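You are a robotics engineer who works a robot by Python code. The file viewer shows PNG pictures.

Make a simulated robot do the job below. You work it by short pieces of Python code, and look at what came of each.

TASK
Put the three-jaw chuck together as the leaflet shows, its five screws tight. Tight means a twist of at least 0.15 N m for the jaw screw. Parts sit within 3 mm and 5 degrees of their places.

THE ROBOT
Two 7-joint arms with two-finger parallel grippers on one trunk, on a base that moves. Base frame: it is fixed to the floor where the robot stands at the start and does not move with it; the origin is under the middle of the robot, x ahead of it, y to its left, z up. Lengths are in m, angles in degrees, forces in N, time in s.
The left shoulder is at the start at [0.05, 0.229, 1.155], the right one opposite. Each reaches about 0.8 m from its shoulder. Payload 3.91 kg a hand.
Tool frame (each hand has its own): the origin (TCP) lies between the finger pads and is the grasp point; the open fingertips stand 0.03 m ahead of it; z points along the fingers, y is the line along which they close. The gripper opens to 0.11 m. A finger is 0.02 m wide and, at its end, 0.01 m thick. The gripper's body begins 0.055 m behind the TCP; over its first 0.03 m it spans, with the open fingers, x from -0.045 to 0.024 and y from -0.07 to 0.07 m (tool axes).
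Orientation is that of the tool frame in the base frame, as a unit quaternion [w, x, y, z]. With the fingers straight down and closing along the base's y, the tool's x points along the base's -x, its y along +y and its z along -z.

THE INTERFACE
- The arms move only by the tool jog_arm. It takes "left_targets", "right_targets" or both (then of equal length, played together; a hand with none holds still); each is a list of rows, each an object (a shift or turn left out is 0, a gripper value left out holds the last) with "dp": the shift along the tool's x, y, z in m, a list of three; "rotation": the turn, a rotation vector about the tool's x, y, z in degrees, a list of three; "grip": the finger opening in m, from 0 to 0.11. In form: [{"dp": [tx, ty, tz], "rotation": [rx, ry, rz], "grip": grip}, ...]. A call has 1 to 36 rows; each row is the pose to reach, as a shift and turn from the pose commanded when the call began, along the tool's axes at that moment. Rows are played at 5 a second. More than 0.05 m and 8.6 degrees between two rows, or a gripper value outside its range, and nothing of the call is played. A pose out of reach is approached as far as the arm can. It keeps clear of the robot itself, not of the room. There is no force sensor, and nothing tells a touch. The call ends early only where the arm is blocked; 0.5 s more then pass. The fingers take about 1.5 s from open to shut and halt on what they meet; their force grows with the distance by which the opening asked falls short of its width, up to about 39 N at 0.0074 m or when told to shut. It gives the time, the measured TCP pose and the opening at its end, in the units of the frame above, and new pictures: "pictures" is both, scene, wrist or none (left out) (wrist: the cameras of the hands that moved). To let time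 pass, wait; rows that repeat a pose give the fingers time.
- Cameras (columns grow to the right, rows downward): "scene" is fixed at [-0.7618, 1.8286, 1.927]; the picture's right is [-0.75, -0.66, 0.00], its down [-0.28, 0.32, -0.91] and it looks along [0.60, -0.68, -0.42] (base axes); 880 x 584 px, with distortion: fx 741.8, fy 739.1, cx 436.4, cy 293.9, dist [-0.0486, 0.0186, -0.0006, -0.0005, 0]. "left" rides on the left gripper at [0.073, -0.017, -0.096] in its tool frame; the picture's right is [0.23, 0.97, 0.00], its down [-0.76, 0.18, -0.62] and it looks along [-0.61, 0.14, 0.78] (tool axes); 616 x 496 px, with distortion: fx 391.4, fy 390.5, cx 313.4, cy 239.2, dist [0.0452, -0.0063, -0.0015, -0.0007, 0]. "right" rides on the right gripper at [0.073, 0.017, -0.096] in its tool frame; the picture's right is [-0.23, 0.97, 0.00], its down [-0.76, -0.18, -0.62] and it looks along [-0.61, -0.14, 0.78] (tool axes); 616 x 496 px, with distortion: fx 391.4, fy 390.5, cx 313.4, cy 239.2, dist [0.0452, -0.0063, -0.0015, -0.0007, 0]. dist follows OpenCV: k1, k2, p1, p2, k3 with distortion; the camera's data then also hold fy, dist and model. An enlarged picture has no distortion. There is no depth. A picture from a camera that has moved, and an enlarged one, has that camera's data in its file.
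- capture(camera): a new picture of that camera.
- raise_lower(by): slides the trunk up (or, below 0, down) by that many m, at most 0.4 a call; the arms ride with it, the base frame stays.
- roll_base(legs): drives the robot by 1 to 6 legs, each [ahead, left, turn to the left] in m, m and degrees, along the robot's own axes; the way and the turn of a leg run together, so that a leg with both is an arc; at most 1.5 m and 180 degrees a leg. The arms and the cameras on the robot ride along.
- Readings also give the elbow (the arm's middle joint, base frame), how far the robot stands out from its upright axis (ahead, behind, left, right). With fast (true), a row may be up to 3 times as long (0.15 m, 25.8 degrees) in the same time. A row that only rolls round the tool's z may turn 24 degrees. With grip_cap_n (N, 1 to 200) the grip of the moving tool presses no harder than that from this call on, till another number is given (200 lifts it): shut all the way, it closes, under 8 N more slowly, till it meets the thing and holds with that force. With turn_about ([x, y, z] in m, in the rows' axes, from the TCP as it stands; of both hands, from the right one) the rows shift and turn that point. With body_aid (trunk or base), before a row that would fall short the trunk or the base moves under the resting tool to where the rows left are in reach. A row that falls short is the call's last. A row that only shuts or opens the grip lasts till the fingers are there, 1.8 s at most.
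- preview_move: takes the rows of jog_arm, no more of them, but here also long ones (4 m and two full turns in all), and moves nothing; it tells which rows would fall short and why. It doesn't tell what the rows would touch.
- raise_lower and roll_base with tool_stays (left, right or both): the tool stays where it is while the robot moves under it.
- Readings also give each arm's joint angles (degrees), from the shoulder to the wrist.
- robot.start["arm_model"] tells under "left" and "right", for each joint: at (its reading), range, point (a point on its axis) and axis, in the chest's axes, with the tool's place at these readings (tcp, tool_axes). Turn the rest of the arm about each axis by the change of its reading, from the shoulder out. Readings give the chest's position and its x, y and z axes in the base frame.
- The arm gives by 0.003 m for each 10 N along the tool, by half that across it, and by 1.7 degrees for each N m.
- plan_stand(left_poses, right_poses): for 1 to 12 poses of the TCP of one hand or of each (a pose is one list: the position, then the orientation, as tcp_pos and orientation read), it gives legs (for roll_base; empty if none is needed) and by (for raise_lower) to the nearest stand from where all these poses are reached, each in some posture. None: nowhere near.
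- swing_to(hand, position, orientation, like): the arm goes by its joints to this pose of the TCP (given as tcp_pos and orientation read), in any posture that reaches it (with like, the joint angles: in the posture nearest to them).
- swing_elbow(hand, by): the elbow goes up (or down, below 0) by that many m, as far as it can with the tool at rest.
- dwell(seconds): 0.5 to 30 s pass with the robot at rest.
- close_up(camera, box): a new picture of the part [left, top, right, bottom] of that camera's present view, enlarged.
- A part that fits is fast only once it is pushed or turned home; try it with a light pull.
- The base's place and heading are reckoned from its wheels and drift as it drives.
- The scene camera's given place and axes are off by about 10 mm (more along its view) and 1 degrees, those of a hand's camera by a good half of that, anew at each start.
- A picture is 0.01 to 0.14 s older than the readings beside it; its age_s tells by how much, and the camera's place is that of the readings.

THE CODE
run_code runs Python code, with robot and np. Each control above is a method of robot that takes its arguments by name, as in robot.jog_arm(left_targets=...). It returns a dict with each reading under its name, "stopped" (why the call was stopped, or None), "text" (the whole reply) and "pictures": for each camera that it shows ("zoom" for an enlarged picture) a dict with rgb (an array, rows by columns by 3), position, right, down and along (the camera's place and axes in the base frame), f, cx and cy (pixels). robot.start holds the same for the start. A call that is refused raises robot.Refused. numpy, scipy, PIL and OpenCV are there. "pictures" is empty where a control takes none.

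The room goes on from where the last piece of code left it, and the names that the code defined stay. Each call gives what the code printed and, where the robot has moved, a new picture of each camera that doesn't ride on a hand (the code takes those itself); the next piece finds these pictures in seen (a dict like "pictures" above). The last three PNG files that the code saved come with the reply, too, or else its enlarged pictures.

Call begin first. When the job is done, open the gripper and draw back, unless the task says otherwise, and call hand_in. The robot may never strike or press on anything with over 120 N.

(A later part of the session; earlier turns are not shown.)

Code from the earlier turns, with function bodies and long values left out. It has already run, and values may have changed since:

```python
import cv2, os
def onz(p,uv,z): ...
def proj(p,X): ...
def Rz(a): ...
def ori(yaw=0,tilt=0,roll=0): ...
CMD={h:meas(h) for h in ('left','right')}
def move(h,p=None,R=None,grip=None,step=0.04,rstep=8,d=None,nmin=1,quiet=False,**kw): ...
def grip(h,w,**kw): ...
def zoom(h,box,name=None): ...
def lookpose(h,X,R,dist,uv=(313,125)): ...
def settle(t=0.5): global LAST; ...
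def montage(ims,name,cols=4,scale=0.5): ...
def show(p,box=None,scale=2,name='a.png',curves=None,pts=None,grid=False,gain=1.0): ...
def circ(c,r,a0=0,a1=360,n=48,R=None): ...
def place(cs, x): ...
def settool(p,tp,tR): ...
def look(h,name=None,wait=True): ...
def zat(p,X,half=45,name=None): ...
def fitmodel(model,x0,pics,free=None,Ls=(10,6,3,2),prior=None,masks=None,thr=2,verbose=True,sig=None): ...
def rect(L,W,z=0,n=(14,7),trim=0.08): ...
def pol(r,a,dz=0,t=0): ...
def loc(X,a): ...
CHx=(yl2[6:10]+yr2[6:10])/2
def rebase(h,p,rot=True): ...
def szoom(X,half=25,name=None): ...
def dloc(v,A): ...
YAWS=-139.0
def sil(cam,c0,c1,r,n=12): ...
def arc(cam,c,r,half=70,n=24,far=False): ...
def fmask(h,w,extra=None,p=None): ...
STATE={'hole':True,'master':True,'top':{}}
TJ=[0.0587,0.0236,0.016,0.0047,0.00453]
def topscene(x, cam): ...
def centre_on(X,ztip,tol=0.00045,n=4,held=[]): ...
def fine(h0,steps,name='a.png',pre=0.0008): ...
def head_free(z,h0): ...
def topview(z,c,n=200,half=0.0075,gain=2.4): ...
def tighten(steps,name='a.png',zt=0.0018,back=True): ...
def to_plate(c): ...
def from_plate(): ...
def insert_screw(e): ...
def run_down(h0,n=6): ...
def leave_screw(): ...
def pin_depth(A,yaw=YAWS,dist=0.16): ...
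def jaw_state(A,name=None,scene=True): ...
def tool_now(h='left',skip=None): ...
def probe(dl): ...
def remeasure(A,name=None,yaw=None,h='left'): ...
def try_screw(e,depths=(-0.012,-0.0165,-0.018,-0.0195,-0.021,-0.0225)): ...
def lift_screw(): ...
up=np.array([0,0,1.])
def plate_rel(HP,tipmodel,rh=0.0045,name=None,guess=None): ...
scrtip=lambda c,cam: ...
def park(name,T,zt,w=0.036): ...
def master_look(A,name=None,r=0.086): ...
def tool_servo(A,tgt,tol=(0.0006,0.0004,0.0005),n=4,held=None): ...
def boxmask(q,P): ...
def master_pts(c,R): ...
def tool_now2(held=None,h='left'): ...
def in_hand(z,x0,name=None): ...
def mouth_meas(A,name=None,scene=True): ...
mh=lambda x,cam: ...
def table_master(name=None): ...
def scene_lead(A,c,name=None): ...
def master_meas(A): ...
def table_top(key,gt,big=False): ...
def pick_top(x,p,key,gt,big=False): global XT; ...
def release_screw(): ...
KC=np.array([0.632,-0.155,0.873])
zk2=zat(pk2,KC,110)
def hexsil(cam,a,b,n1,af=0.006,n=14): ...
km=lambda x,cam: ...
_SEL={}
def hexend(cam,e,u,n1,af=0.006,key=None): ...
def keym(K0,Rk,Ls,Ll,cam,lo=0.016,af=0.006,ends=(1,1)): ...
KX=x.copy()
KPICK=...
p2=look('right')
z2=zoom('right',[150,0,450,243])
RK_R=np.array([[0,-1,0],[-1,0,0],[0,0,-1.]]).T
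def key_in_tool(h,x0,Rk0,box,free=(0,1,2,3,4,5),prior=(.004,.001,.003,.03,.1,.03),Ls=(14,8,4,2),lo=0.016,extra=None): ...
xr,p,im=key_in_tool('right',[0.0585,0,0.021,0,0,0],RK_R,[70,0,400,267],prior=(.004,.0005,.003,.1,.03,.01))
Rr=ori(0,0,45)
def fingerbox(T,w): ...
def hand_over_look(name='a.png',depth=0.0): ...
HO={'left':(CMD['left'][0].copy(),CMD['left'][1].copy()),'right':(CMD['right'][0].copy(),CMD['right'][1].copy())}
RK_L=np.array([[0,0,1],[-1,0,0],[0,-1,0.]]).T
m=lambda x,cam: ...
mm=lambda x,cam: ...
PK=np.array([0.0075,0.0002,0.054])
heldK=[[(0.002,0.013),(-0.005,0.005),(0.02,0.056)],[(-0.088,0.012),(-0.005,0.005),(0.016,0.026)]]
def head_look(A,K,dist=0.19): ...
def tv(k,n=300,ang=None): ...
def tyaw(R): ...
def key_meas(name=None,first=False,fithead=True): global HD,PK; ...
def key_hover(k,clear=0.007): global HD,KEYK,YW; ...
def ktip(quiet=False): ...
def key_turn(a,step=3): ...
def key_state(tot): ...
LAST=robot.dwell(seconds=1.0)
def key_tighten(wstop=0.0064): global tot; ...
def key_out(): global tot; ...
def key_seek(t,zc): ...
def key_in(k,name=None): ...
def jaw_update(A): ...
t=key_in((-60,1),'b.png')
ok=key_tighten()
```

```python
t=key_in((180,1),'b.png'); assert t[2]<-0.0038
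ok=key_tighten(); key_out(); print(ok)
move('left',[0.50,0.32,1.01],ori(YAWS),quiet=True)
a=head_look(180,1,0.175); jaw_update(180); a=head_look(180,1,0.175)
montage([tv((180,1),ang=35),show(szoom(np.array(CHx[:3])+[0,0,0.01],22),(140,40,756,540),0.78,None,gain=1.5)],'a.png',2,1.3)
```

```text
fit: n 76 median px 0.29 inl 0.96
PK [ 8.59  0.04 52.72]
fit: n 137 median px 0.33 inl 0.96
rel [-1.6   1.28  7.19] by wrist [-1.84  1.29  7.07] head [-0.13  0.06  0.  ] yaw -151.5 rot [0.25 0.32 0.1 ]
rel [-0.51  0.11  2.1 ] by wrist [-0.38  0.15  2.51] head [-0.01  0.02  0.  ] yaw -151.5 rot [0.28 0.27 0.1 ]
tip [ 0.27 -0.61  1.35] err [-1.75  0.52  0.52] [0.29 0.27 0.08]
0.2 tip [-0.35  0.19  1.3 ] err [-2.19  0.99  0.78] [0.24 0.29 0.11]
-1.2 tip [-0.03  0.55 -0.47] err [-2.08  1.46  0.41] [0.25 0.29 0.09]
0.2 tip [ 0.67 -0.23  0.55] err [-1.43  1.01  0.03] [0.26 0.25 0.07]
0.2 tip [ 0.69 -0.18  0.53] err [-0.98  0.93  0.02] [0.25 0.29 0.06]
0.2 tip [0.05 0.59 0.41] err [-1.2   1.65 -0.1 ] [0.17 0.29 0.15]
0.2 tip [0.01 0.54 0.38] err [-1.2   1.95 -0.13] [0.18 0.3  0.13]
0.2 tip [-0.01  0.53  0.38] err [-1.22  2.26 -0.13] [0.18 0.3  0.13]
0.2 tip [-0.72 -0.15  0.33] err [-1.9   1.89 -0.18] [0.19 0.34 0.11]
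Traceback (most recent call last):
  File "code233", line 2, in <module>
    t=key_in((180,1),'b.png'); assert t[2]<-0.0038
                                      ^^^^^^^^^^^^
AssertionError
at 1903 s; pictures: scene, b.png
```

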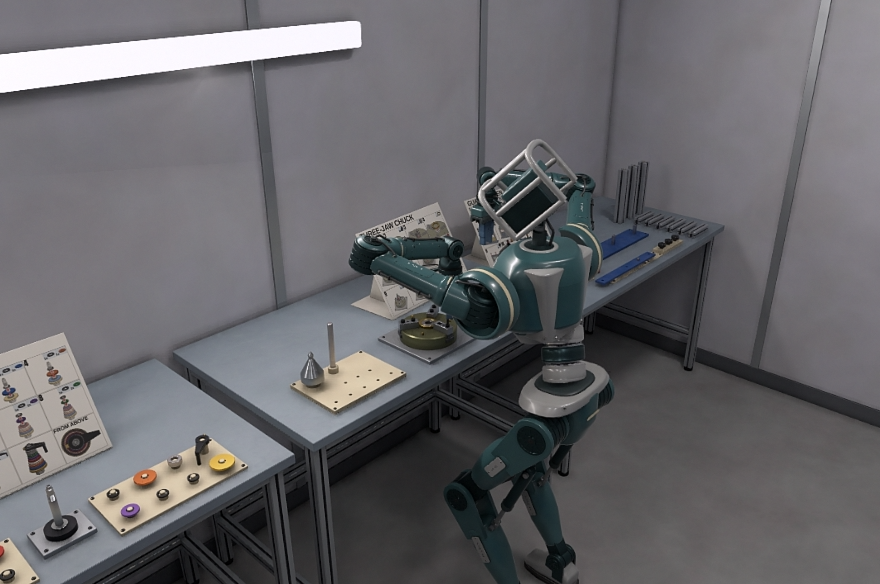

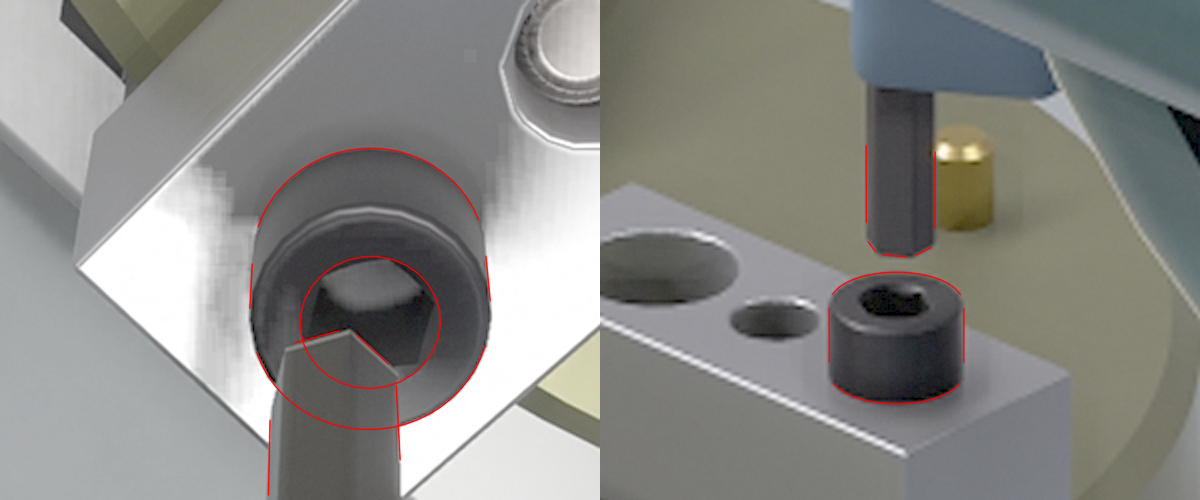

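```python
zc=0.0002
for i in range(8):
    want=-0.0015 if i<3 else -0.0022
    move('left',d=[-t[0]*.5,-t[1]*.5,want-zc],quiet=True,tol=0.012); zc=want; t,p,z=ktip()
    if t[2]<-0.0012: break
assert t[2]<-0.0012
t=key_seek(t,zc); assert t[2]<-0.0038
ok=key_tighten(); key_out(); print(ok)
move('left',[0.50,0.32,1.01],ori(YAWS),quiet=True)
a=head_look(180,1,0.175); jaw_update(180); a=head_look(180,1,0.175)
montage([tv((180,1),ang=35),show(szoom(np.array(CHx[:3])+[0,0,0.01],22),(140,40,756,540),0.78,None,gain=1.5)],'a.png',2,1.3)
```

```text
tip [-0.5  -0.14 -0.37] err [-2.15  1.78  0.8 ] [0.24 0.21 0.11]
tip [ 0.    0.23 -0.95] err [-1.86  2.07  0.23] [0.25 0.26 0.13]
tip [ 0.01  0.18 -0.86] err [-1.81  2.11  0.32] [0.28 0.29 0.12]
tip [ 0.02  0.17 -2.61] err [-1.8   2.21 -0.72] [0.26 0.3  0.09]
-0.004 tip [-0.04 -0.41 -3.63] err [-1.91  1.63  0.04] [0.35 0.24 0.02]
-0.0055 tip [-0.03 -0.51 -5.07] err [-1.82  1.49  0.12] [0.21 0.34 0.02]
turned   0.0 yaw -151.58 twist  0.02 reported  0.09 tilt [0.21 0.34] tip [-0.03 -0.5  -5.05] w 0.0051
[(11, 5.4), (16, 5.4), (21, 5.4), (26, 5.5), (31, 5.5), (36, 5.5), (41, 5.6), (46, 5.6), (51, 5.5), (53.5, 5.6), (56.0, 5.6), (58.5, 5.9), (59.7, 5.9), (60.9, 6.0), (62.1, 6.1), (63.3, 6.1), (64.5, 6.1), (65.7, 6.1), (66.9, 6.8)]
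turned  66.9 yaw  141.65 twist  0.15 reported -0.04 tilt [0.05 0.08] tip [-0.5  -0.42 -5.01] w 0.0068
turned  62.9 yaw  145.36 twist -0.14 reported -0.16 tilt [0.04 0.23] tip [-0.1  -0.16 -5.  ] w 0.0056
turned  62.9 yaw  145.41 twist -0.09 reported -0.16 tilt [0.   0.29] tip [ 0.1  -0.09 -4.73] w 0.0056
turned  61.4 yaw  146.12 twist -0.88 reported -0.97 tilt [0.19 0.16] tip [ 0.15  0.01 -4.66] w 0.0052
turned  59.9 yaw  147.46 twist -1.04 reported -1.13 tilt [0.07 0.12] tip [ 0.1  -0.05 -4.29] w 0.0052
turned  58.4 yaw  148.89 twist -1.11 reported -1.10 tilt [-0.31  0.52] tip [ 0.1   0.04 -2.28] w 0.0052
tip [0.79 0.24 2.09] err [-1.08  2.58  0.27] [-0.12  0.24 -0.21]
True
180 1 [-0.67  0.41  0.  ]
jaw 180 [63.45  0.75 20.97] yaw -1.42
180 1 [-0.58  0.24  0.  ]
at 1947 s; pictures: scene, a.png
```

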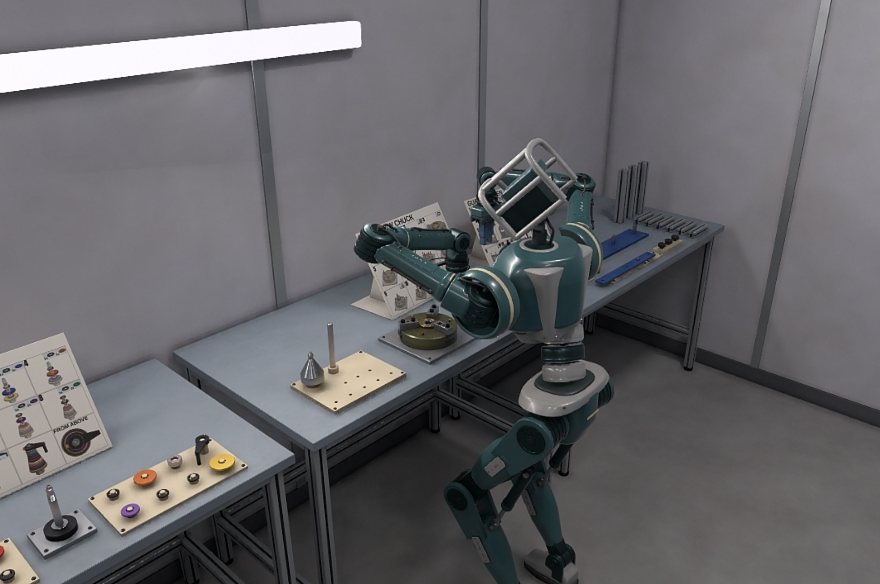

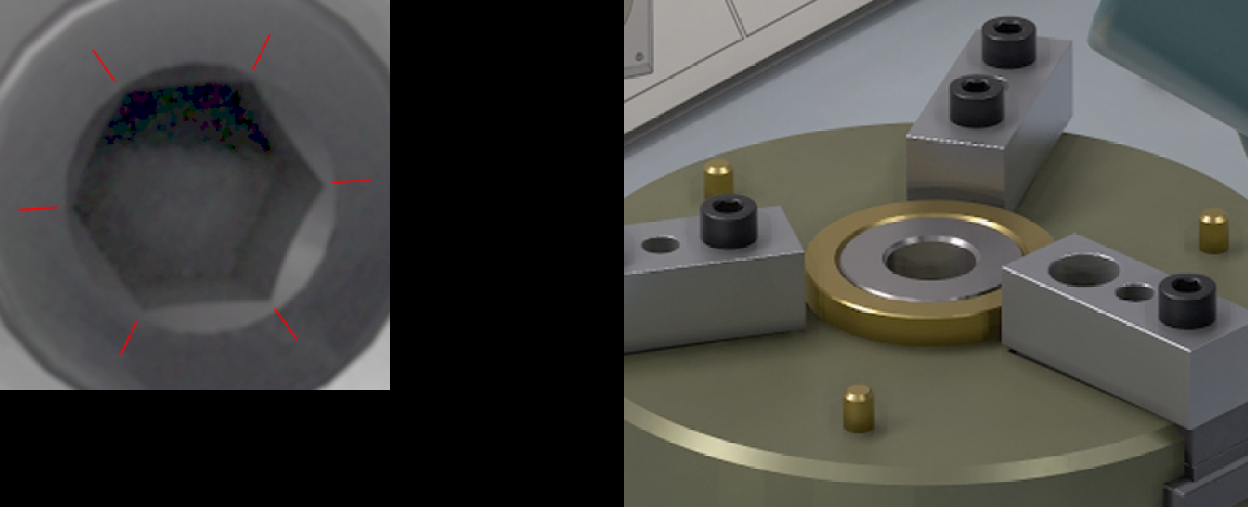

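```python
move('left',[0.55,0.32,1.05],ori(-80),quiet=True); move('left',[0.58,0.30,1.07],ori(0),quiet=True)
move('left',HO['left'][0],HO['left'][1])
move('right',HO['right'][0]-Rr[:,2]*0.085,Rr,grip=0.024,quiet=True)
move('right',HO['right'][0]-Rr[:,2]*0.030,Rr,step=0.015); settle(0.5)
def back_look(name='a.png'):
    pl=look('left'); pr=look('right')
    K0=pl['T'][0]+pl['T'][1]@(PK-[0,0,0.033]); Rk=pl['T'][1]@RK_L
    zr=zat(pr,K0+0.03*Rk[:,1]+0.008*Rk[:,0],120); zl=zoom('left',[180,90,400,268]); settool(zl,*pl['T'])
    v=K0+0.02*Rk[:,1]-zr['position']; v/=np.linalg.norm(v); a=np.cross(v,zr['down']); a/=np.linalg.norm(a); b=np.cross(v,a)
    D=lambda x: x[0]*a+x[1]*b
    _SEL.clear()
    m=lambda x,cam: keym(K0+D(x),Rk,0.033,0.0929,cam,af=0.0059,lo=0.024,ends=(1,0))
    fm=fmask('right',LAST['right_grip_width'],None,zr)
    x=fitmodel(m,[0,0],[zr],Ls=(24,12,6,2),masks=[fm])
    tr=(pr['T'][0]-D(x),pr['T'][1]); kr=tr[1].T@(K0-tr[0]); Rkr=tr[1].T@Rk
    print('shift',np.round(D(x)*1000,2),'corner in right tool',np.round(kr*1000,2),'s',np.round(Rkr[:,0],3),'l',np.round(Rkr[:,1],3))
    montage([show(zr,None,1,None,m(x,zr),gain=1.5),show(zl,None,1,None,fingerbox(tr,LAST['right_grip_width']),gain=1.5)],name,2,1)
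    return kr,Rkr
kr,Rkr=back_look()
```

```text
left t=1954 p=[0.595  0.265  1.0502] err_mm=[-0.7  2.2 -0.3] rot_err=[ 0.23  0.37 -0.09] grip=0.0051 J=[114.1, 35.7, -110.1, 111.9, 129.4, -37.2, 56.2]
right t=1956 p=[0.6466 0.2126 1.0735] err_mm=[-1.7 -1.2 -1.6] rot_err=[-0.23 -0.21 -0.09] grip=0.0235 J=[107.8, 45.6, -100.5, 103.0, 131.2, -53.4, 46.8]
fit: n 88 median px 0.36 inl 0.99
shift [-0.17  0.65  0.45] corner in right tool [60.43  1.56 53.22] s [ 0.006 -1.     0.01 ] l [-1.    -0.006 -0.015]
at 1958 s; pictures: scene, a.png
```

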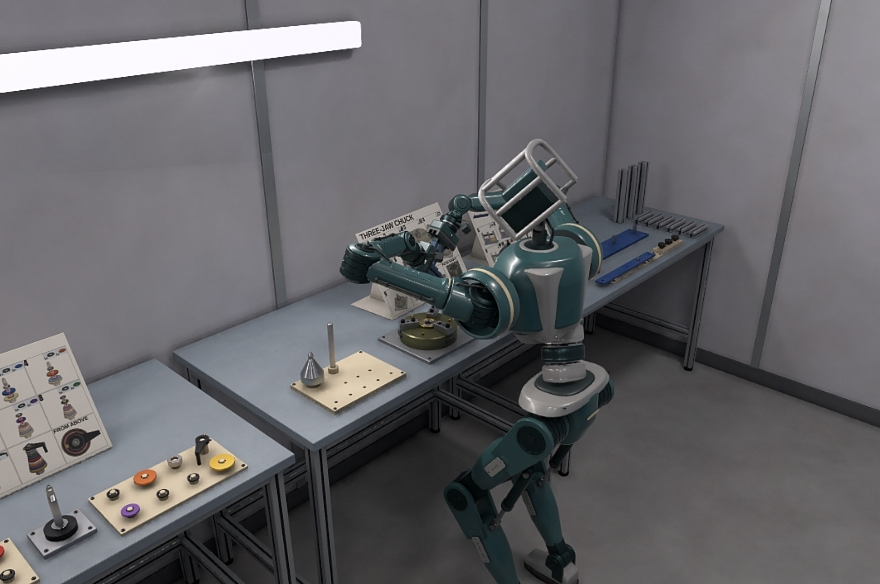

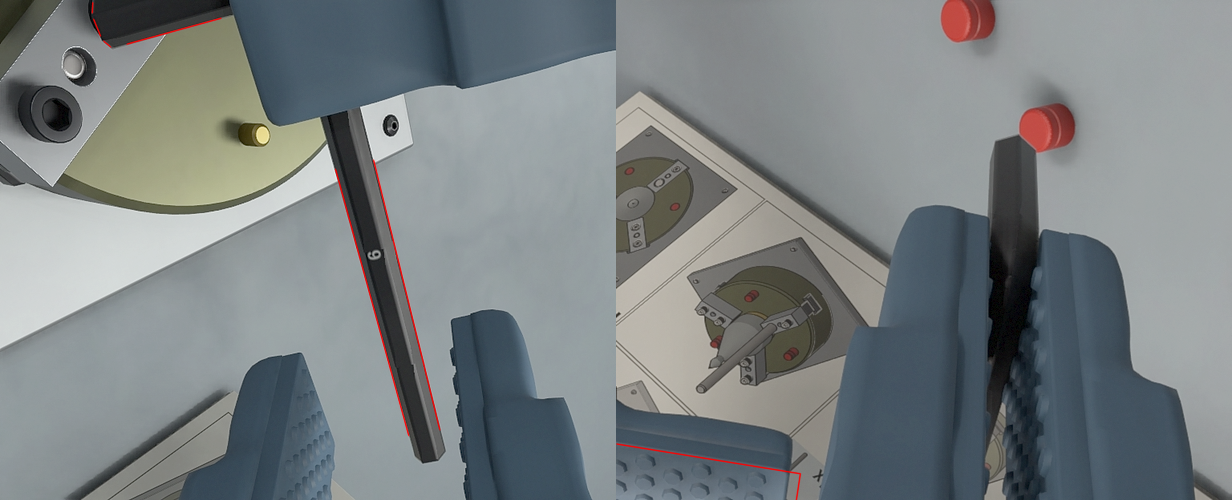

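```python
move('right',d=CMD['right'][1]@[0.002,0.0012,0.032],step=0.006); settle(0.5)
kr,Rkr=back_look('b.png')
y=kr[1]+Rkr[1,1]*0.058; print('y at fingers',y)
if abs(y)>0.0007: move('right',d=CMD['right'][1]@[0,y*0.7,0],quiet=True)
grip('right',0.0); pr=look('right'); zr=zoom('right',[110,0,410,243]); show(zr,None,1,'a.png',gain=1.5)
```

```text
right t=1960 p=[0.6463 0.2367 1.0519] err_mm=[-0.  -0.6 -1.5] rot_err=[-0.23 -0.21 -0.09] grip=0.0235 J=[105.5, 42.5, -101.4, 103.5, 128.5, -49.3, 48.7]
fit: n 94 median px 0.6 inl 0.72
shift [0.11 1.48 1.07] corner in right tool [59.16  0.98 22.11] s [ 0.007 -1.     0.009] l [-1.    -0.007 -0.016]
y at fingers 0.0005902706512562222
right t=1962 p=[0.6465 0.2365 1.0524] err_mm=[ 0.2 -0.8 -1. ] rot_err=[-0.23 -0.21 -0.09] grip=0.0057 J=[105.5, 42.6, -101.4, 103.5, 128.5, -49.3, 48.7]
at 1962 s; pictures: scene, b.png, a.png
```

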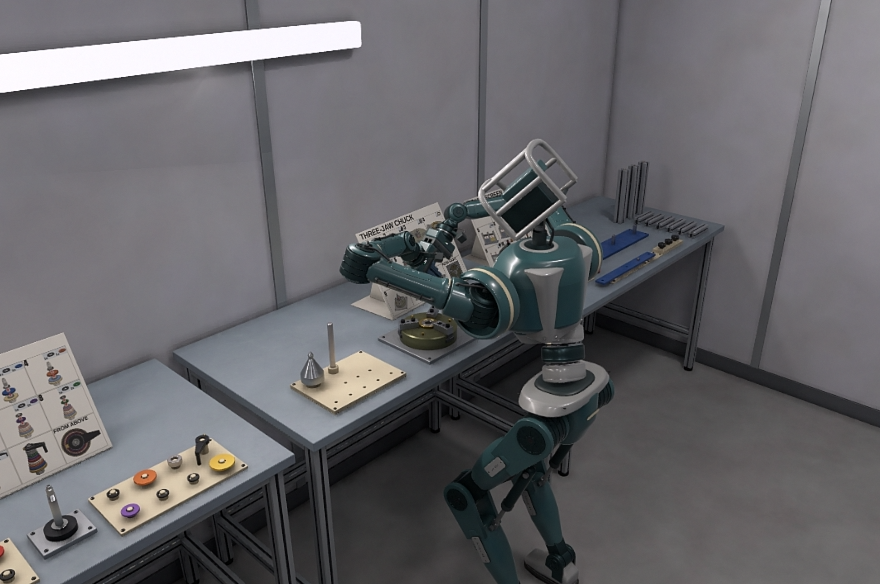

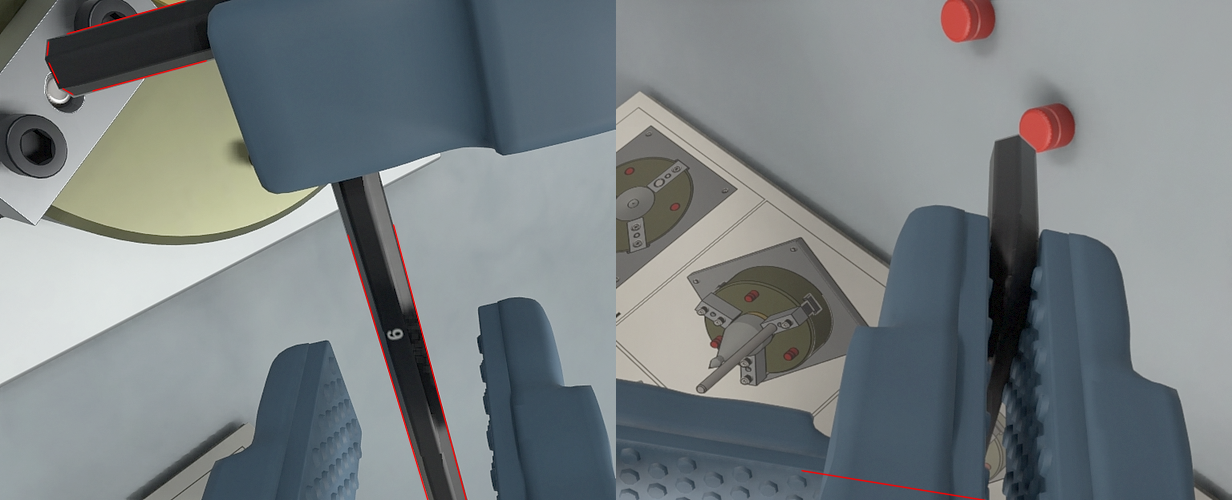

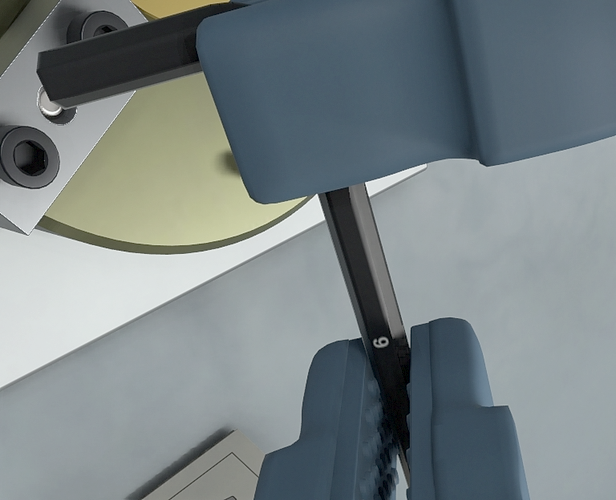

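```python
grip('left',0.024,quiet=True); move('left',d=-CMD['left'][1][:,2]*0.04,step=0.008,quiet=True); move('left',d=-CMD['left'][1][:,2]*0.04,quiet=True)
move('left',[0.56,0.44,1.08],ori(0),quiet=True)
move('right',[0.64,0.02,1.04],ori(0),quiet=True); move('right',[0.629,-0.131,1.02],ori(87.7),quiet=True)
move('right',KPICK[0]+[0,0,0.03],KPICK[3],step=0.02); settle(0.5)
_SEL.clear(); xr2,p,im=key_in_tool('right',list(xr),RK_R,[70,0,400,267],prior=(.004,.0005,.001,.1,.03,.01))
montage([im,show(z2,None,1,None,gain=1.6),show(zoom('right',[150,0,450,243]),None,1,None,gain=1.6)],'a.png',3,0.9); print(p['T'][0]-KPICK[0], p2['T'][0]-KPICK[0])
```

```text
right t=1973 p=[ 0.6269 -0.1319  0.9203] err_mm=[-1.6 -0.6 -0.3] rot_err=[0.   0.   0.03] grip=0.0057 J=[109.5, 72.0, -120.0, 99.5, 94.1, -77.8, -61.8]
fit: n 67 median px 0.13 inl 1.0
key in right [59.38  0.8  20.37] [-2.71 -1.61 -0.01]
[-0.0013 -0.0005  0.0297] [-0.0001 -0.001   0.0295]
at 1974 s; pictures: scene, a.png
```

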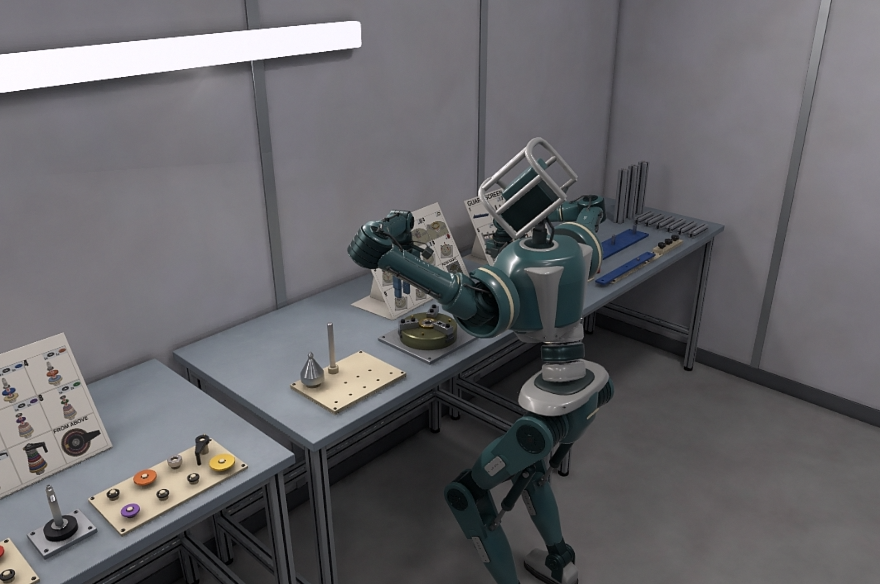

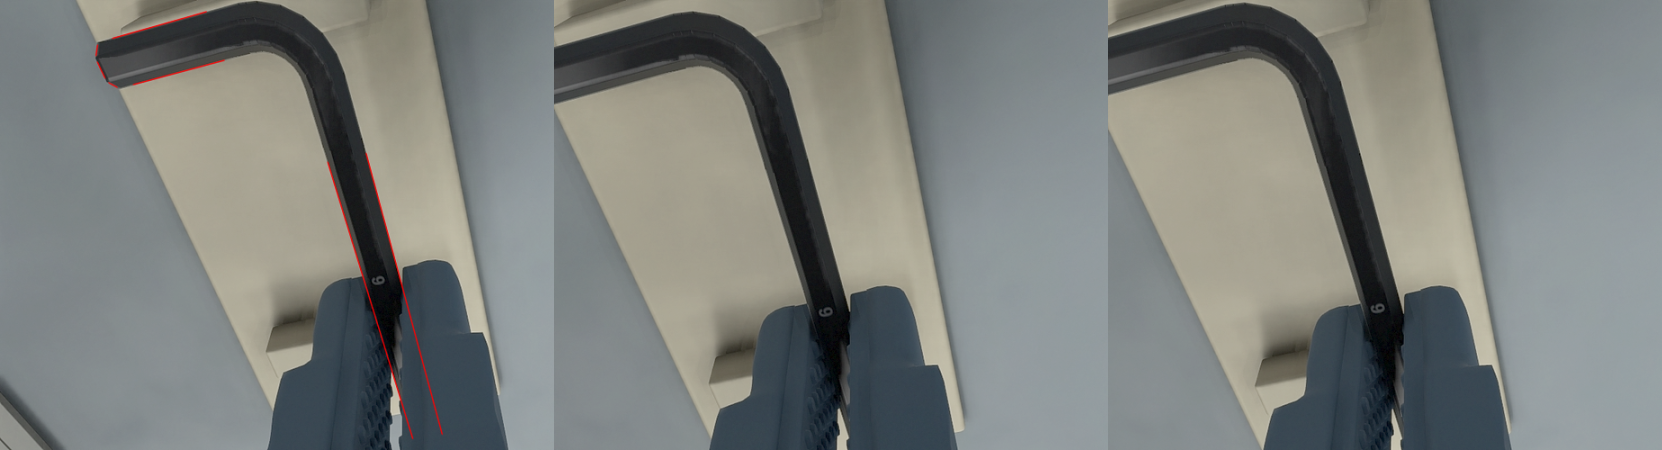

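```python
rebase('right',p)
move('right',KPICK[0]+[0,0.001,0.006],KPICK[1],step=0.008,quiet=True); move('right',KPICK[0]+[0,0.001,0.0],KPICK[1],step=0.002)
grip('right',0.022,quiet=True); move('right',d=[0,0,0.03],step=0.008,quiet=True)
move('right',[0.6317,-0.1571,0.983],ori(90),quiet=True)
p=look('right'); z=zat(p,KC,110); _SEL.clear()
x=fitmodel(km,KX,[z],free=[0,1,3],Ls=(14,8,4,2)); print(x-KX)
montage([show(zk2,None,1,None,gain=1.6),show(z,None,1,None,km(KX,z),gain=1.6)],'a.png',2,1)
```

```text
right t=1976 p=[ 0.6282 -0.1321  0.8906] err_mm=[-0.3 -1.8  0. ] rot_err=[-0.37 -0.23 -0.22] grip=0.0057 J=[105.5, 70.6, -120.6, 98.3, 92.6, -73.5, -60.8]
fit: n 99 median px 0.12 inl 0.99
[-0.0014 -0.0003  0.     -0.7683  0.      0.      0.    ]
at 1980 s; pictures: scene, a.png
```

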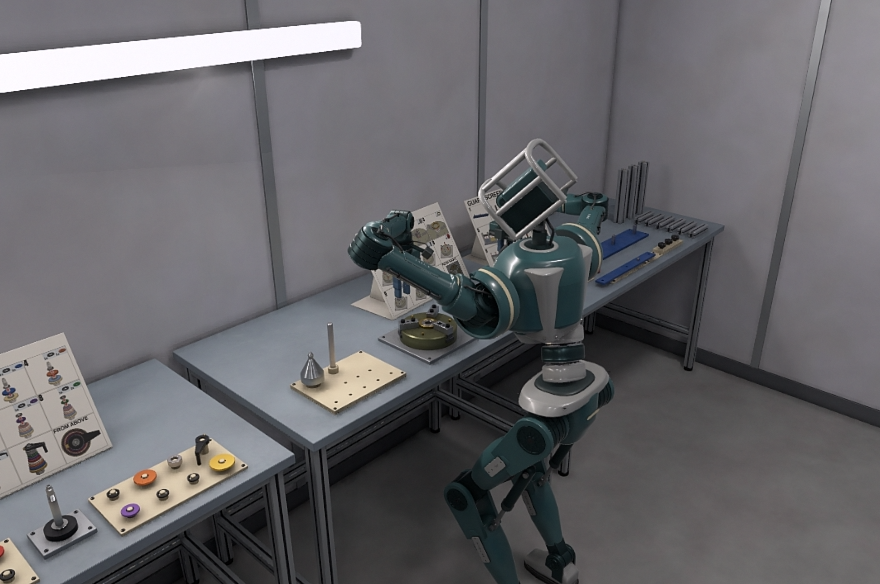

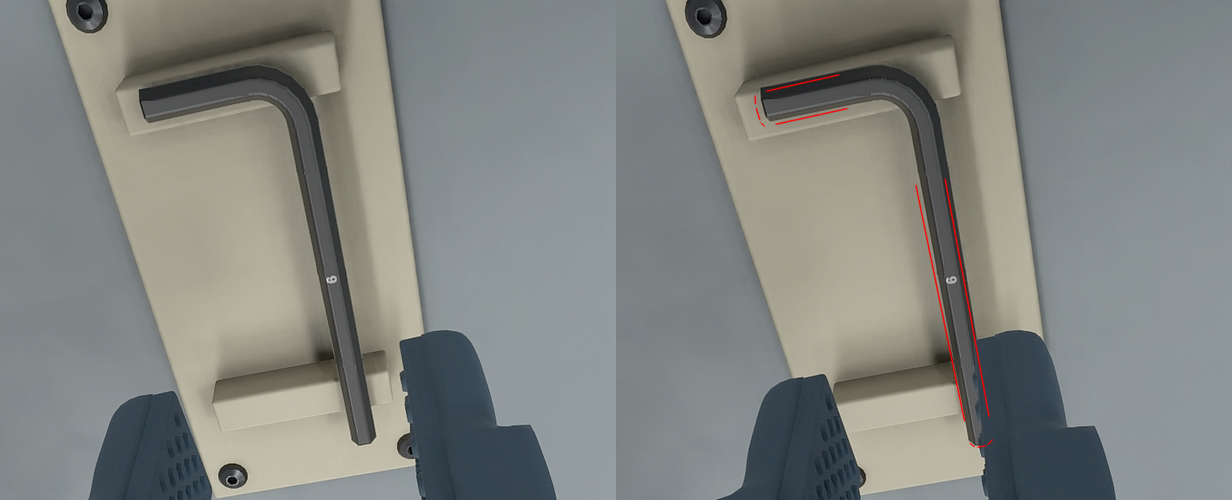

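```python
move('right',[0.62,-0.10,1.06],ori(30),quiet=True); move('right',[0.58,-0.02,1.08],ori(0),quiet=True)
def push_in(A,yw,turn=0.0):
    c=STATE['top'][A][:3]
    move('left',[c[0],c[1],1.005],ori(yw),grip=0.036,quiet=True)
    p,z=centre_on(c,c[2]+0.014,tol=0.001,n=2); rebase('left',p)
    p,z=centre_on(c,c[2]-0.010,tol=0.0008,n=2)
    grip('left',0.0,quiet=True)
    r0=loc(c,A)[0]
    move('left',d=dloc([0.0632-r0-0.0018,-loc(c,A)[1],-0.0003],A),R=Rz(turn)@CMD['left'][1],step=0.001,quiet=True,tol=0.012)
    move('left',d=dloc([0.0012,0,0],A),quiet=True,tol=0.012)
    grip('left',0.036,quiet=True); move('left',d=[0,0,0.06],step=0.015,quiet=True)
    x=STATE['top'][A]; x[:3]=pol(0.0633,A,0.0209); x[3]+=turn*0.7
move('left',[0.60,0.32,1.03],ori(-60),grip=0.036,quiet=True)
push_in(-60,STATE['top'][-60][3],1.8)
move('left',[0.60,0.28,1.01],ori(-110),quiet=True)
ims=remeasure(-60); ims+=remeasure(60); ims+=remeasure(180); montage(ims[::2],'a.png',3,0.9)
```

```text
centred [-0.24 -0.08 -0.55] steps 2 rot [0.45 0.35 0.13]
centred [ 0.18 -0.31 -0.03] steps 1 rot [ 0.03 -0.02  0.01]
jaw -60 r,t,z [64.41  0.41 20.93] yaw vs slot -1.48 shift [1.11 0.41 0.03]
jaw 60 r,t,z [63.65 -0.83 20.47] yaw vs slot -2.09 shift [ 0.44 -0.38 -0.35]
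jaw 180 r,t,z [63.64  0.71 20.98] yaw vs slot -1.27 shift [ 0.2  -0.04  0.01]
at 2003 s; pictures: scene, a.png
```

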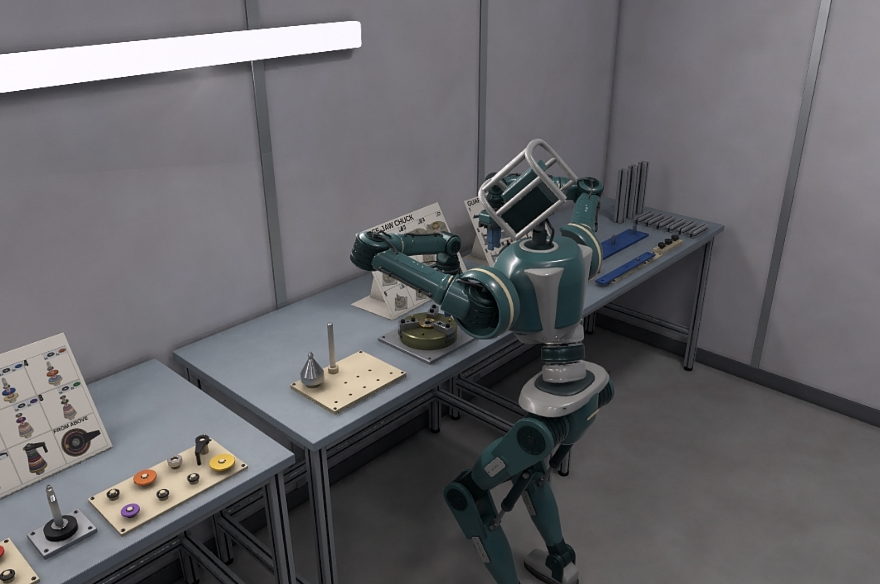

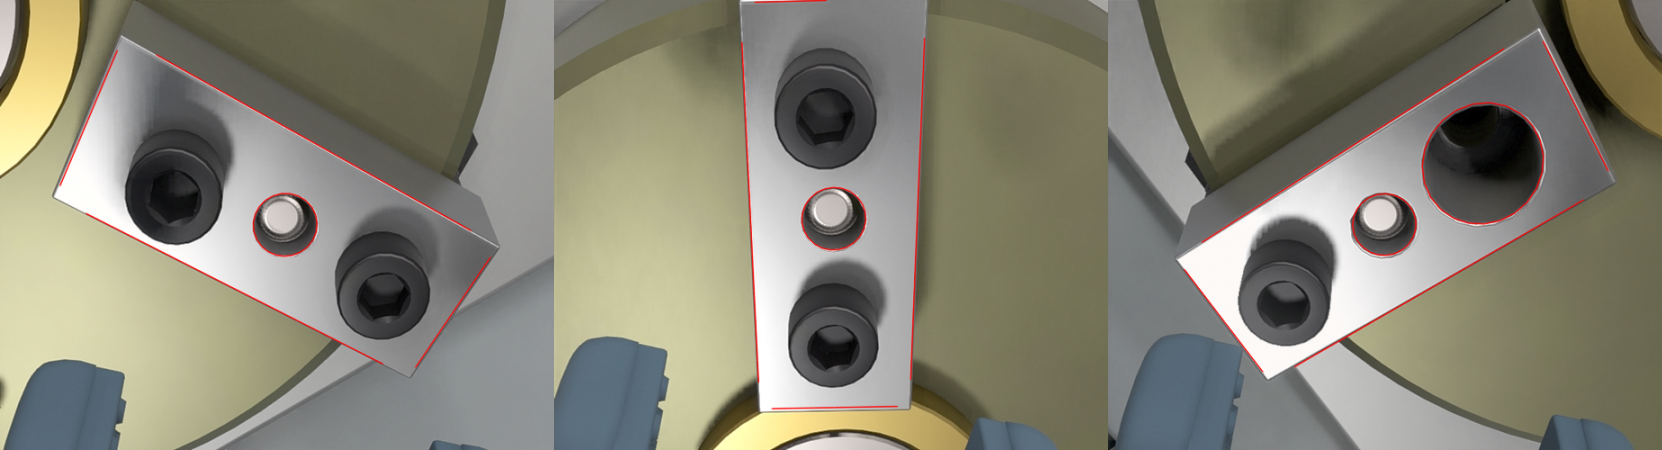

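```python
move('left',d=[0,0,0.04],quiet=True); move('left',[0.55,0.42,1.06],ori(-60),quiet=True); move('left',[0.50,0.60,1.06],ori(-2),quiet=True); move('left',[0.49,0.70,1.04],ori(-2))
z1=zoom('scene',[378,268,438,312],'a.png'); z2=zoom('scene',[412,240,468,296],'b.png')
z3=zoom('scene',[285,315,345,395],'c.png')
```

```text
left t=2009 p=[0.491  0.6978 1.0409] err_mm=[ 1.  -2.2  0.9] rot_err=[0.01 0.57 0.05] grip=0.0355 J=[136.2, 95.8, -114.9, 121.8, 98.2, -110.5, 26.4]
at 2009 s; pictures: scene, a.png, b.png, c.png
```

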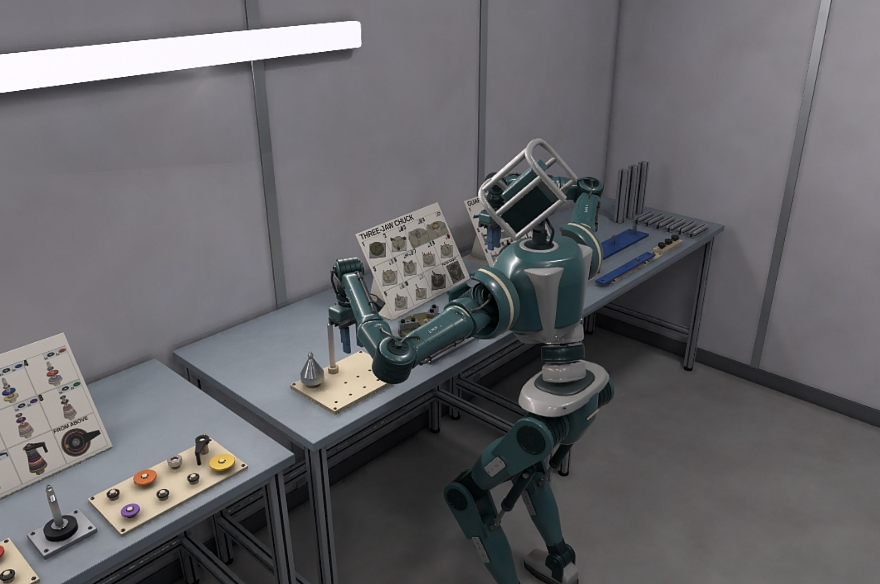

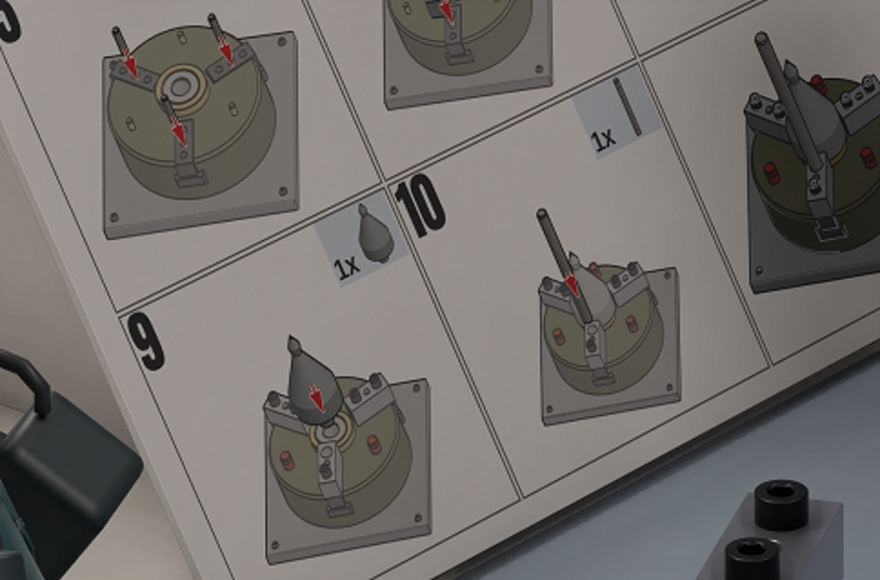

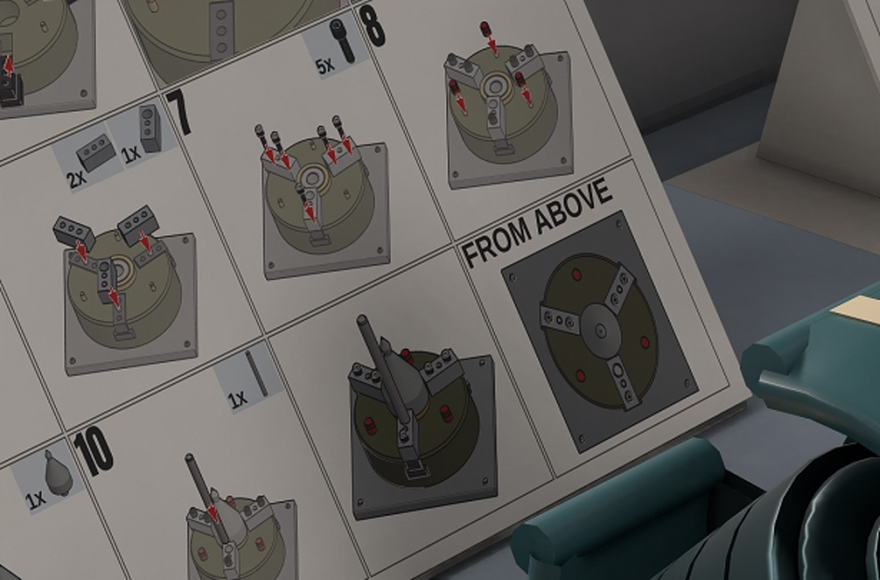

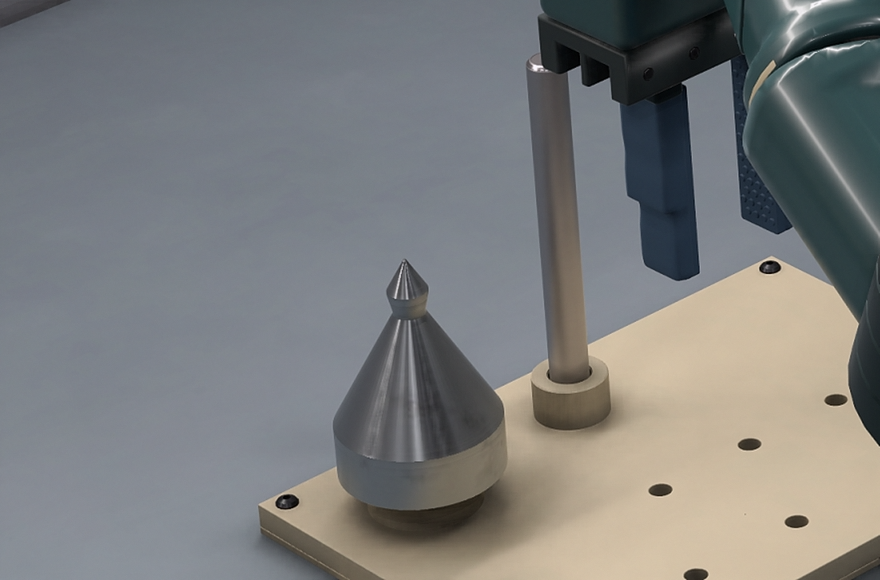

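```python
move('left',[0.50,0.58,1.08],ori(-2),quiet=True); move('left',[0.60,0.52,1.11],ori(-2),quiet=True)
R=ori(0); move('right',[0.56,0.09,1.06],R); pc1=look('right')
def red_blobs(p):
    a=p['rgb'].astype(int); m=((a[...,0]-a[...,1]>55)&(a[...,0]-a[...,2]>55)).astype(np.uint8)
    n,lab,st,cen=cv2.connectedComponentsWithStats(m); return [(cen[i],st[i]) for i in range(1,n) if st[i,4]>60]
for c,s_ in red_blobs(pc1): print(c,s_,onz(pc1,c,0.857))
move('right',[0.66,0.09,1.06],R); pc2=look('right')
for c,s_ in red_blobs(pc2): print(c,s_,onz(pc2,c,0.857))
montage([pc1,pc2],'a.png',2,1)
```

```text
right t=2013 p=[0.5611 0.0904 1.0576] err_mm=[ 1.1  0.4 -2.4] rot_err=[-0.11  0.23 -0.11] grip=0.0214 J=[127.1, 49.0, -111.7, 120.0, 114.2, -85.3, 65.7]
[314.2563 167.8487] [306 159  17  18 238] [0.6444 0.0737 0.857 ]
[373.8462 175.9385] [371 170   7  13  65] [0.664  0.1214 0.857 ]
right t=2014 p=[0.6596 0.0891 1.0577] err_mm=[-0.4 -0.9 -2.3] rot_err=[-0.11  0.34 -0.11] grip=0.0214 J=[120.7, 39.5, -112.0, 96.8, 113.1, -86.5, 52.2]
[279.7302  38.448 ] [270  27  21  24 404] [0.6422 0.0735 0.857 ]
[348.0668  52.0134] [338  41  21  23 374] [0.6613 0.1172 0.857 ]
at 2015 s; pictures: scene, a.png
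```

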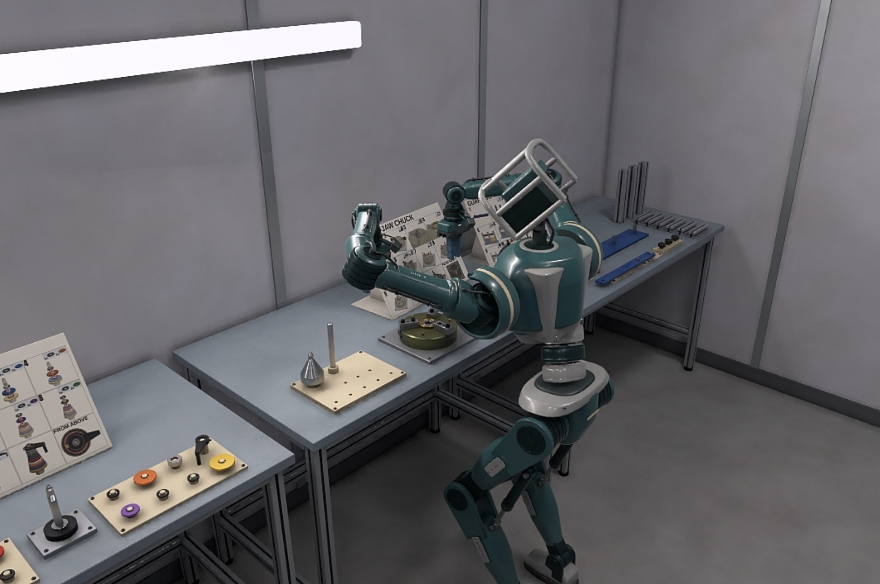

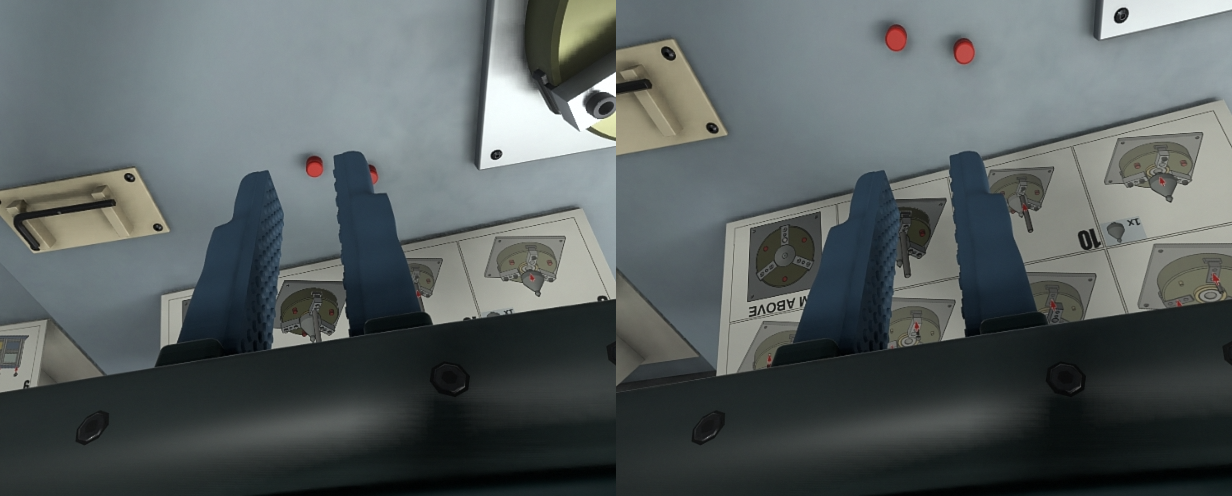

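```python
C1=np.array([0.6613,0.1172,0.857]); C2=np.array([0.6425,0.0735,0.857])
vs=[]
for yw in (0,90):
    R=ori(yw); move('right',lookpose('right',C1,R,0.19,(313,110)),R,grip=0.026,quiet=True); p=look('right'); vs.append(zat(p,C1,42)); print(CMD['right'][0])
def capm(x,cam):
    # top centre, radius, height
    c=np.array(x[:3]); return sil(cam,c-0.0015*up,c-(x[4]-0.0008)*up,x[3],10)+[arc(cam,c-x[4]*up,x[3],65,20),arc(cam,c-0.0009*up,x[3]-0.0002,65,20,far=True)]
x=fitmodel(capm,[0.6613,0.1172,0.863,0.0065,0.013],vs,Ls=(20,12,6,3,2)); print(x)
montage([show(v,None,1,None,capm(x,v)) for v in vs],'a.png',2,1)
```

```text
[0.6694 0.1151 0.9389]
[0.6634 0.1253 0.9389]
fit: n 77 median px 0.35 inl 0.86
[0.662  0.1161 0.8621 0.0069 0.0117]
at 2020 s; pictures: scene, a.png
```

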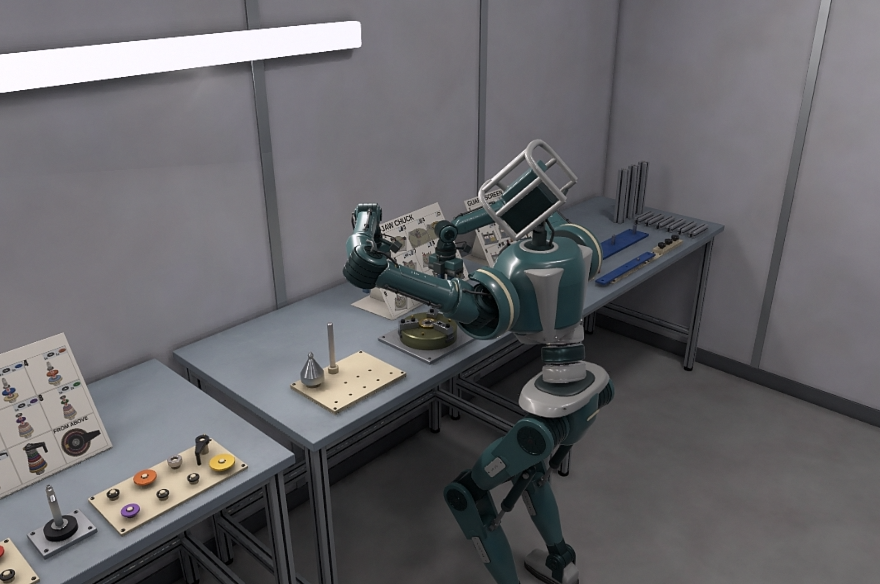

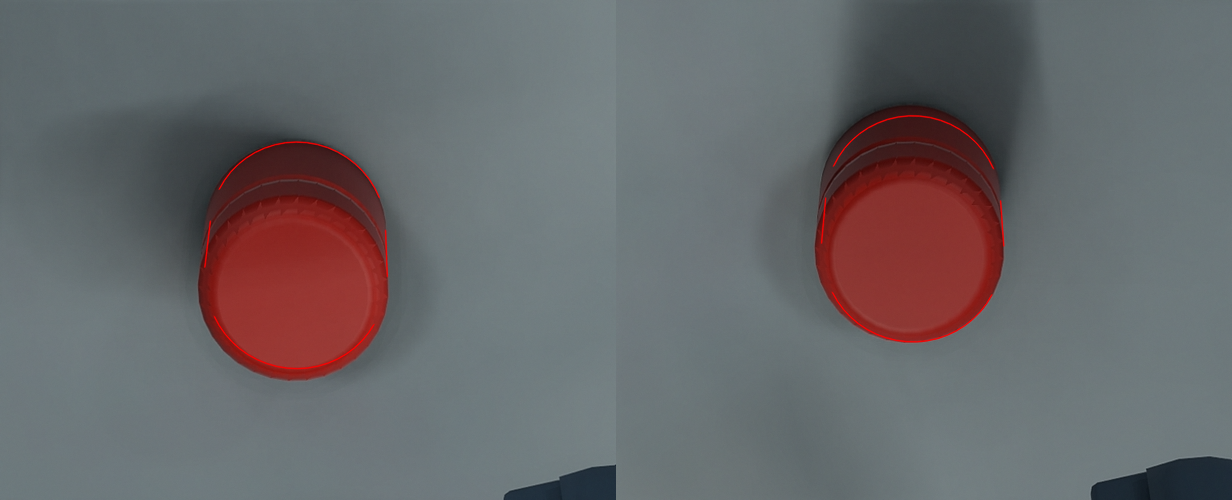

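```python
def redpic(v):
    a=v['rgb'].astype(float); r=(a[...,0]-0.5*(a[...,1]+a[...,2]))/(a.sum(2)/3+8)
    g=(np.clip((r-0.1)/0.6,0,1)*255).astype(np.uint8)
    q={k:w for k,w in v.items() if not (isinstance(w,np.ndarray) and w.ndim>=2 and w.shape[0]>50)}; q['rgb']=np.dstack([g]*3); return q
def capm(x,cam):
    c=np.array(x[:3]); return sil(cam,c-0.002*up,c-(x[4]-0.0008)*up,x[3],10)+[arc(cam,c-(x[4]-0.0003)*up,x[3]-0.0001,65,20),arc(cam,c-0.0011*up,x[3]-0.0002,65,20,far=True)]
rv=[redpic(v) for v in vs]
x=fitmodel(capm,[0.662,0.1161,0.8635,0.007,0.014],rv,Ls=(20,12,6,3,2),thr=8); print(x); CAPX=x.copy()
def showg(v,cs):
    im=v['rgb'].copy()
    for c in cs: cv2.polylines(im,[(proj(v,c)*16).astype(np.int32)],False,(0,255,0),1,cv2.LINE_AA,4)
    return im
montage([showg(v,capm(x,v)) for v in vs],'a.png',2,1)
```

```text
fit: n 89 median px 0.37 inl 0.76
[0.6623 0.1159 0.8632 0.0071 0.0138]
at 2020 s; pictures: a.png
```

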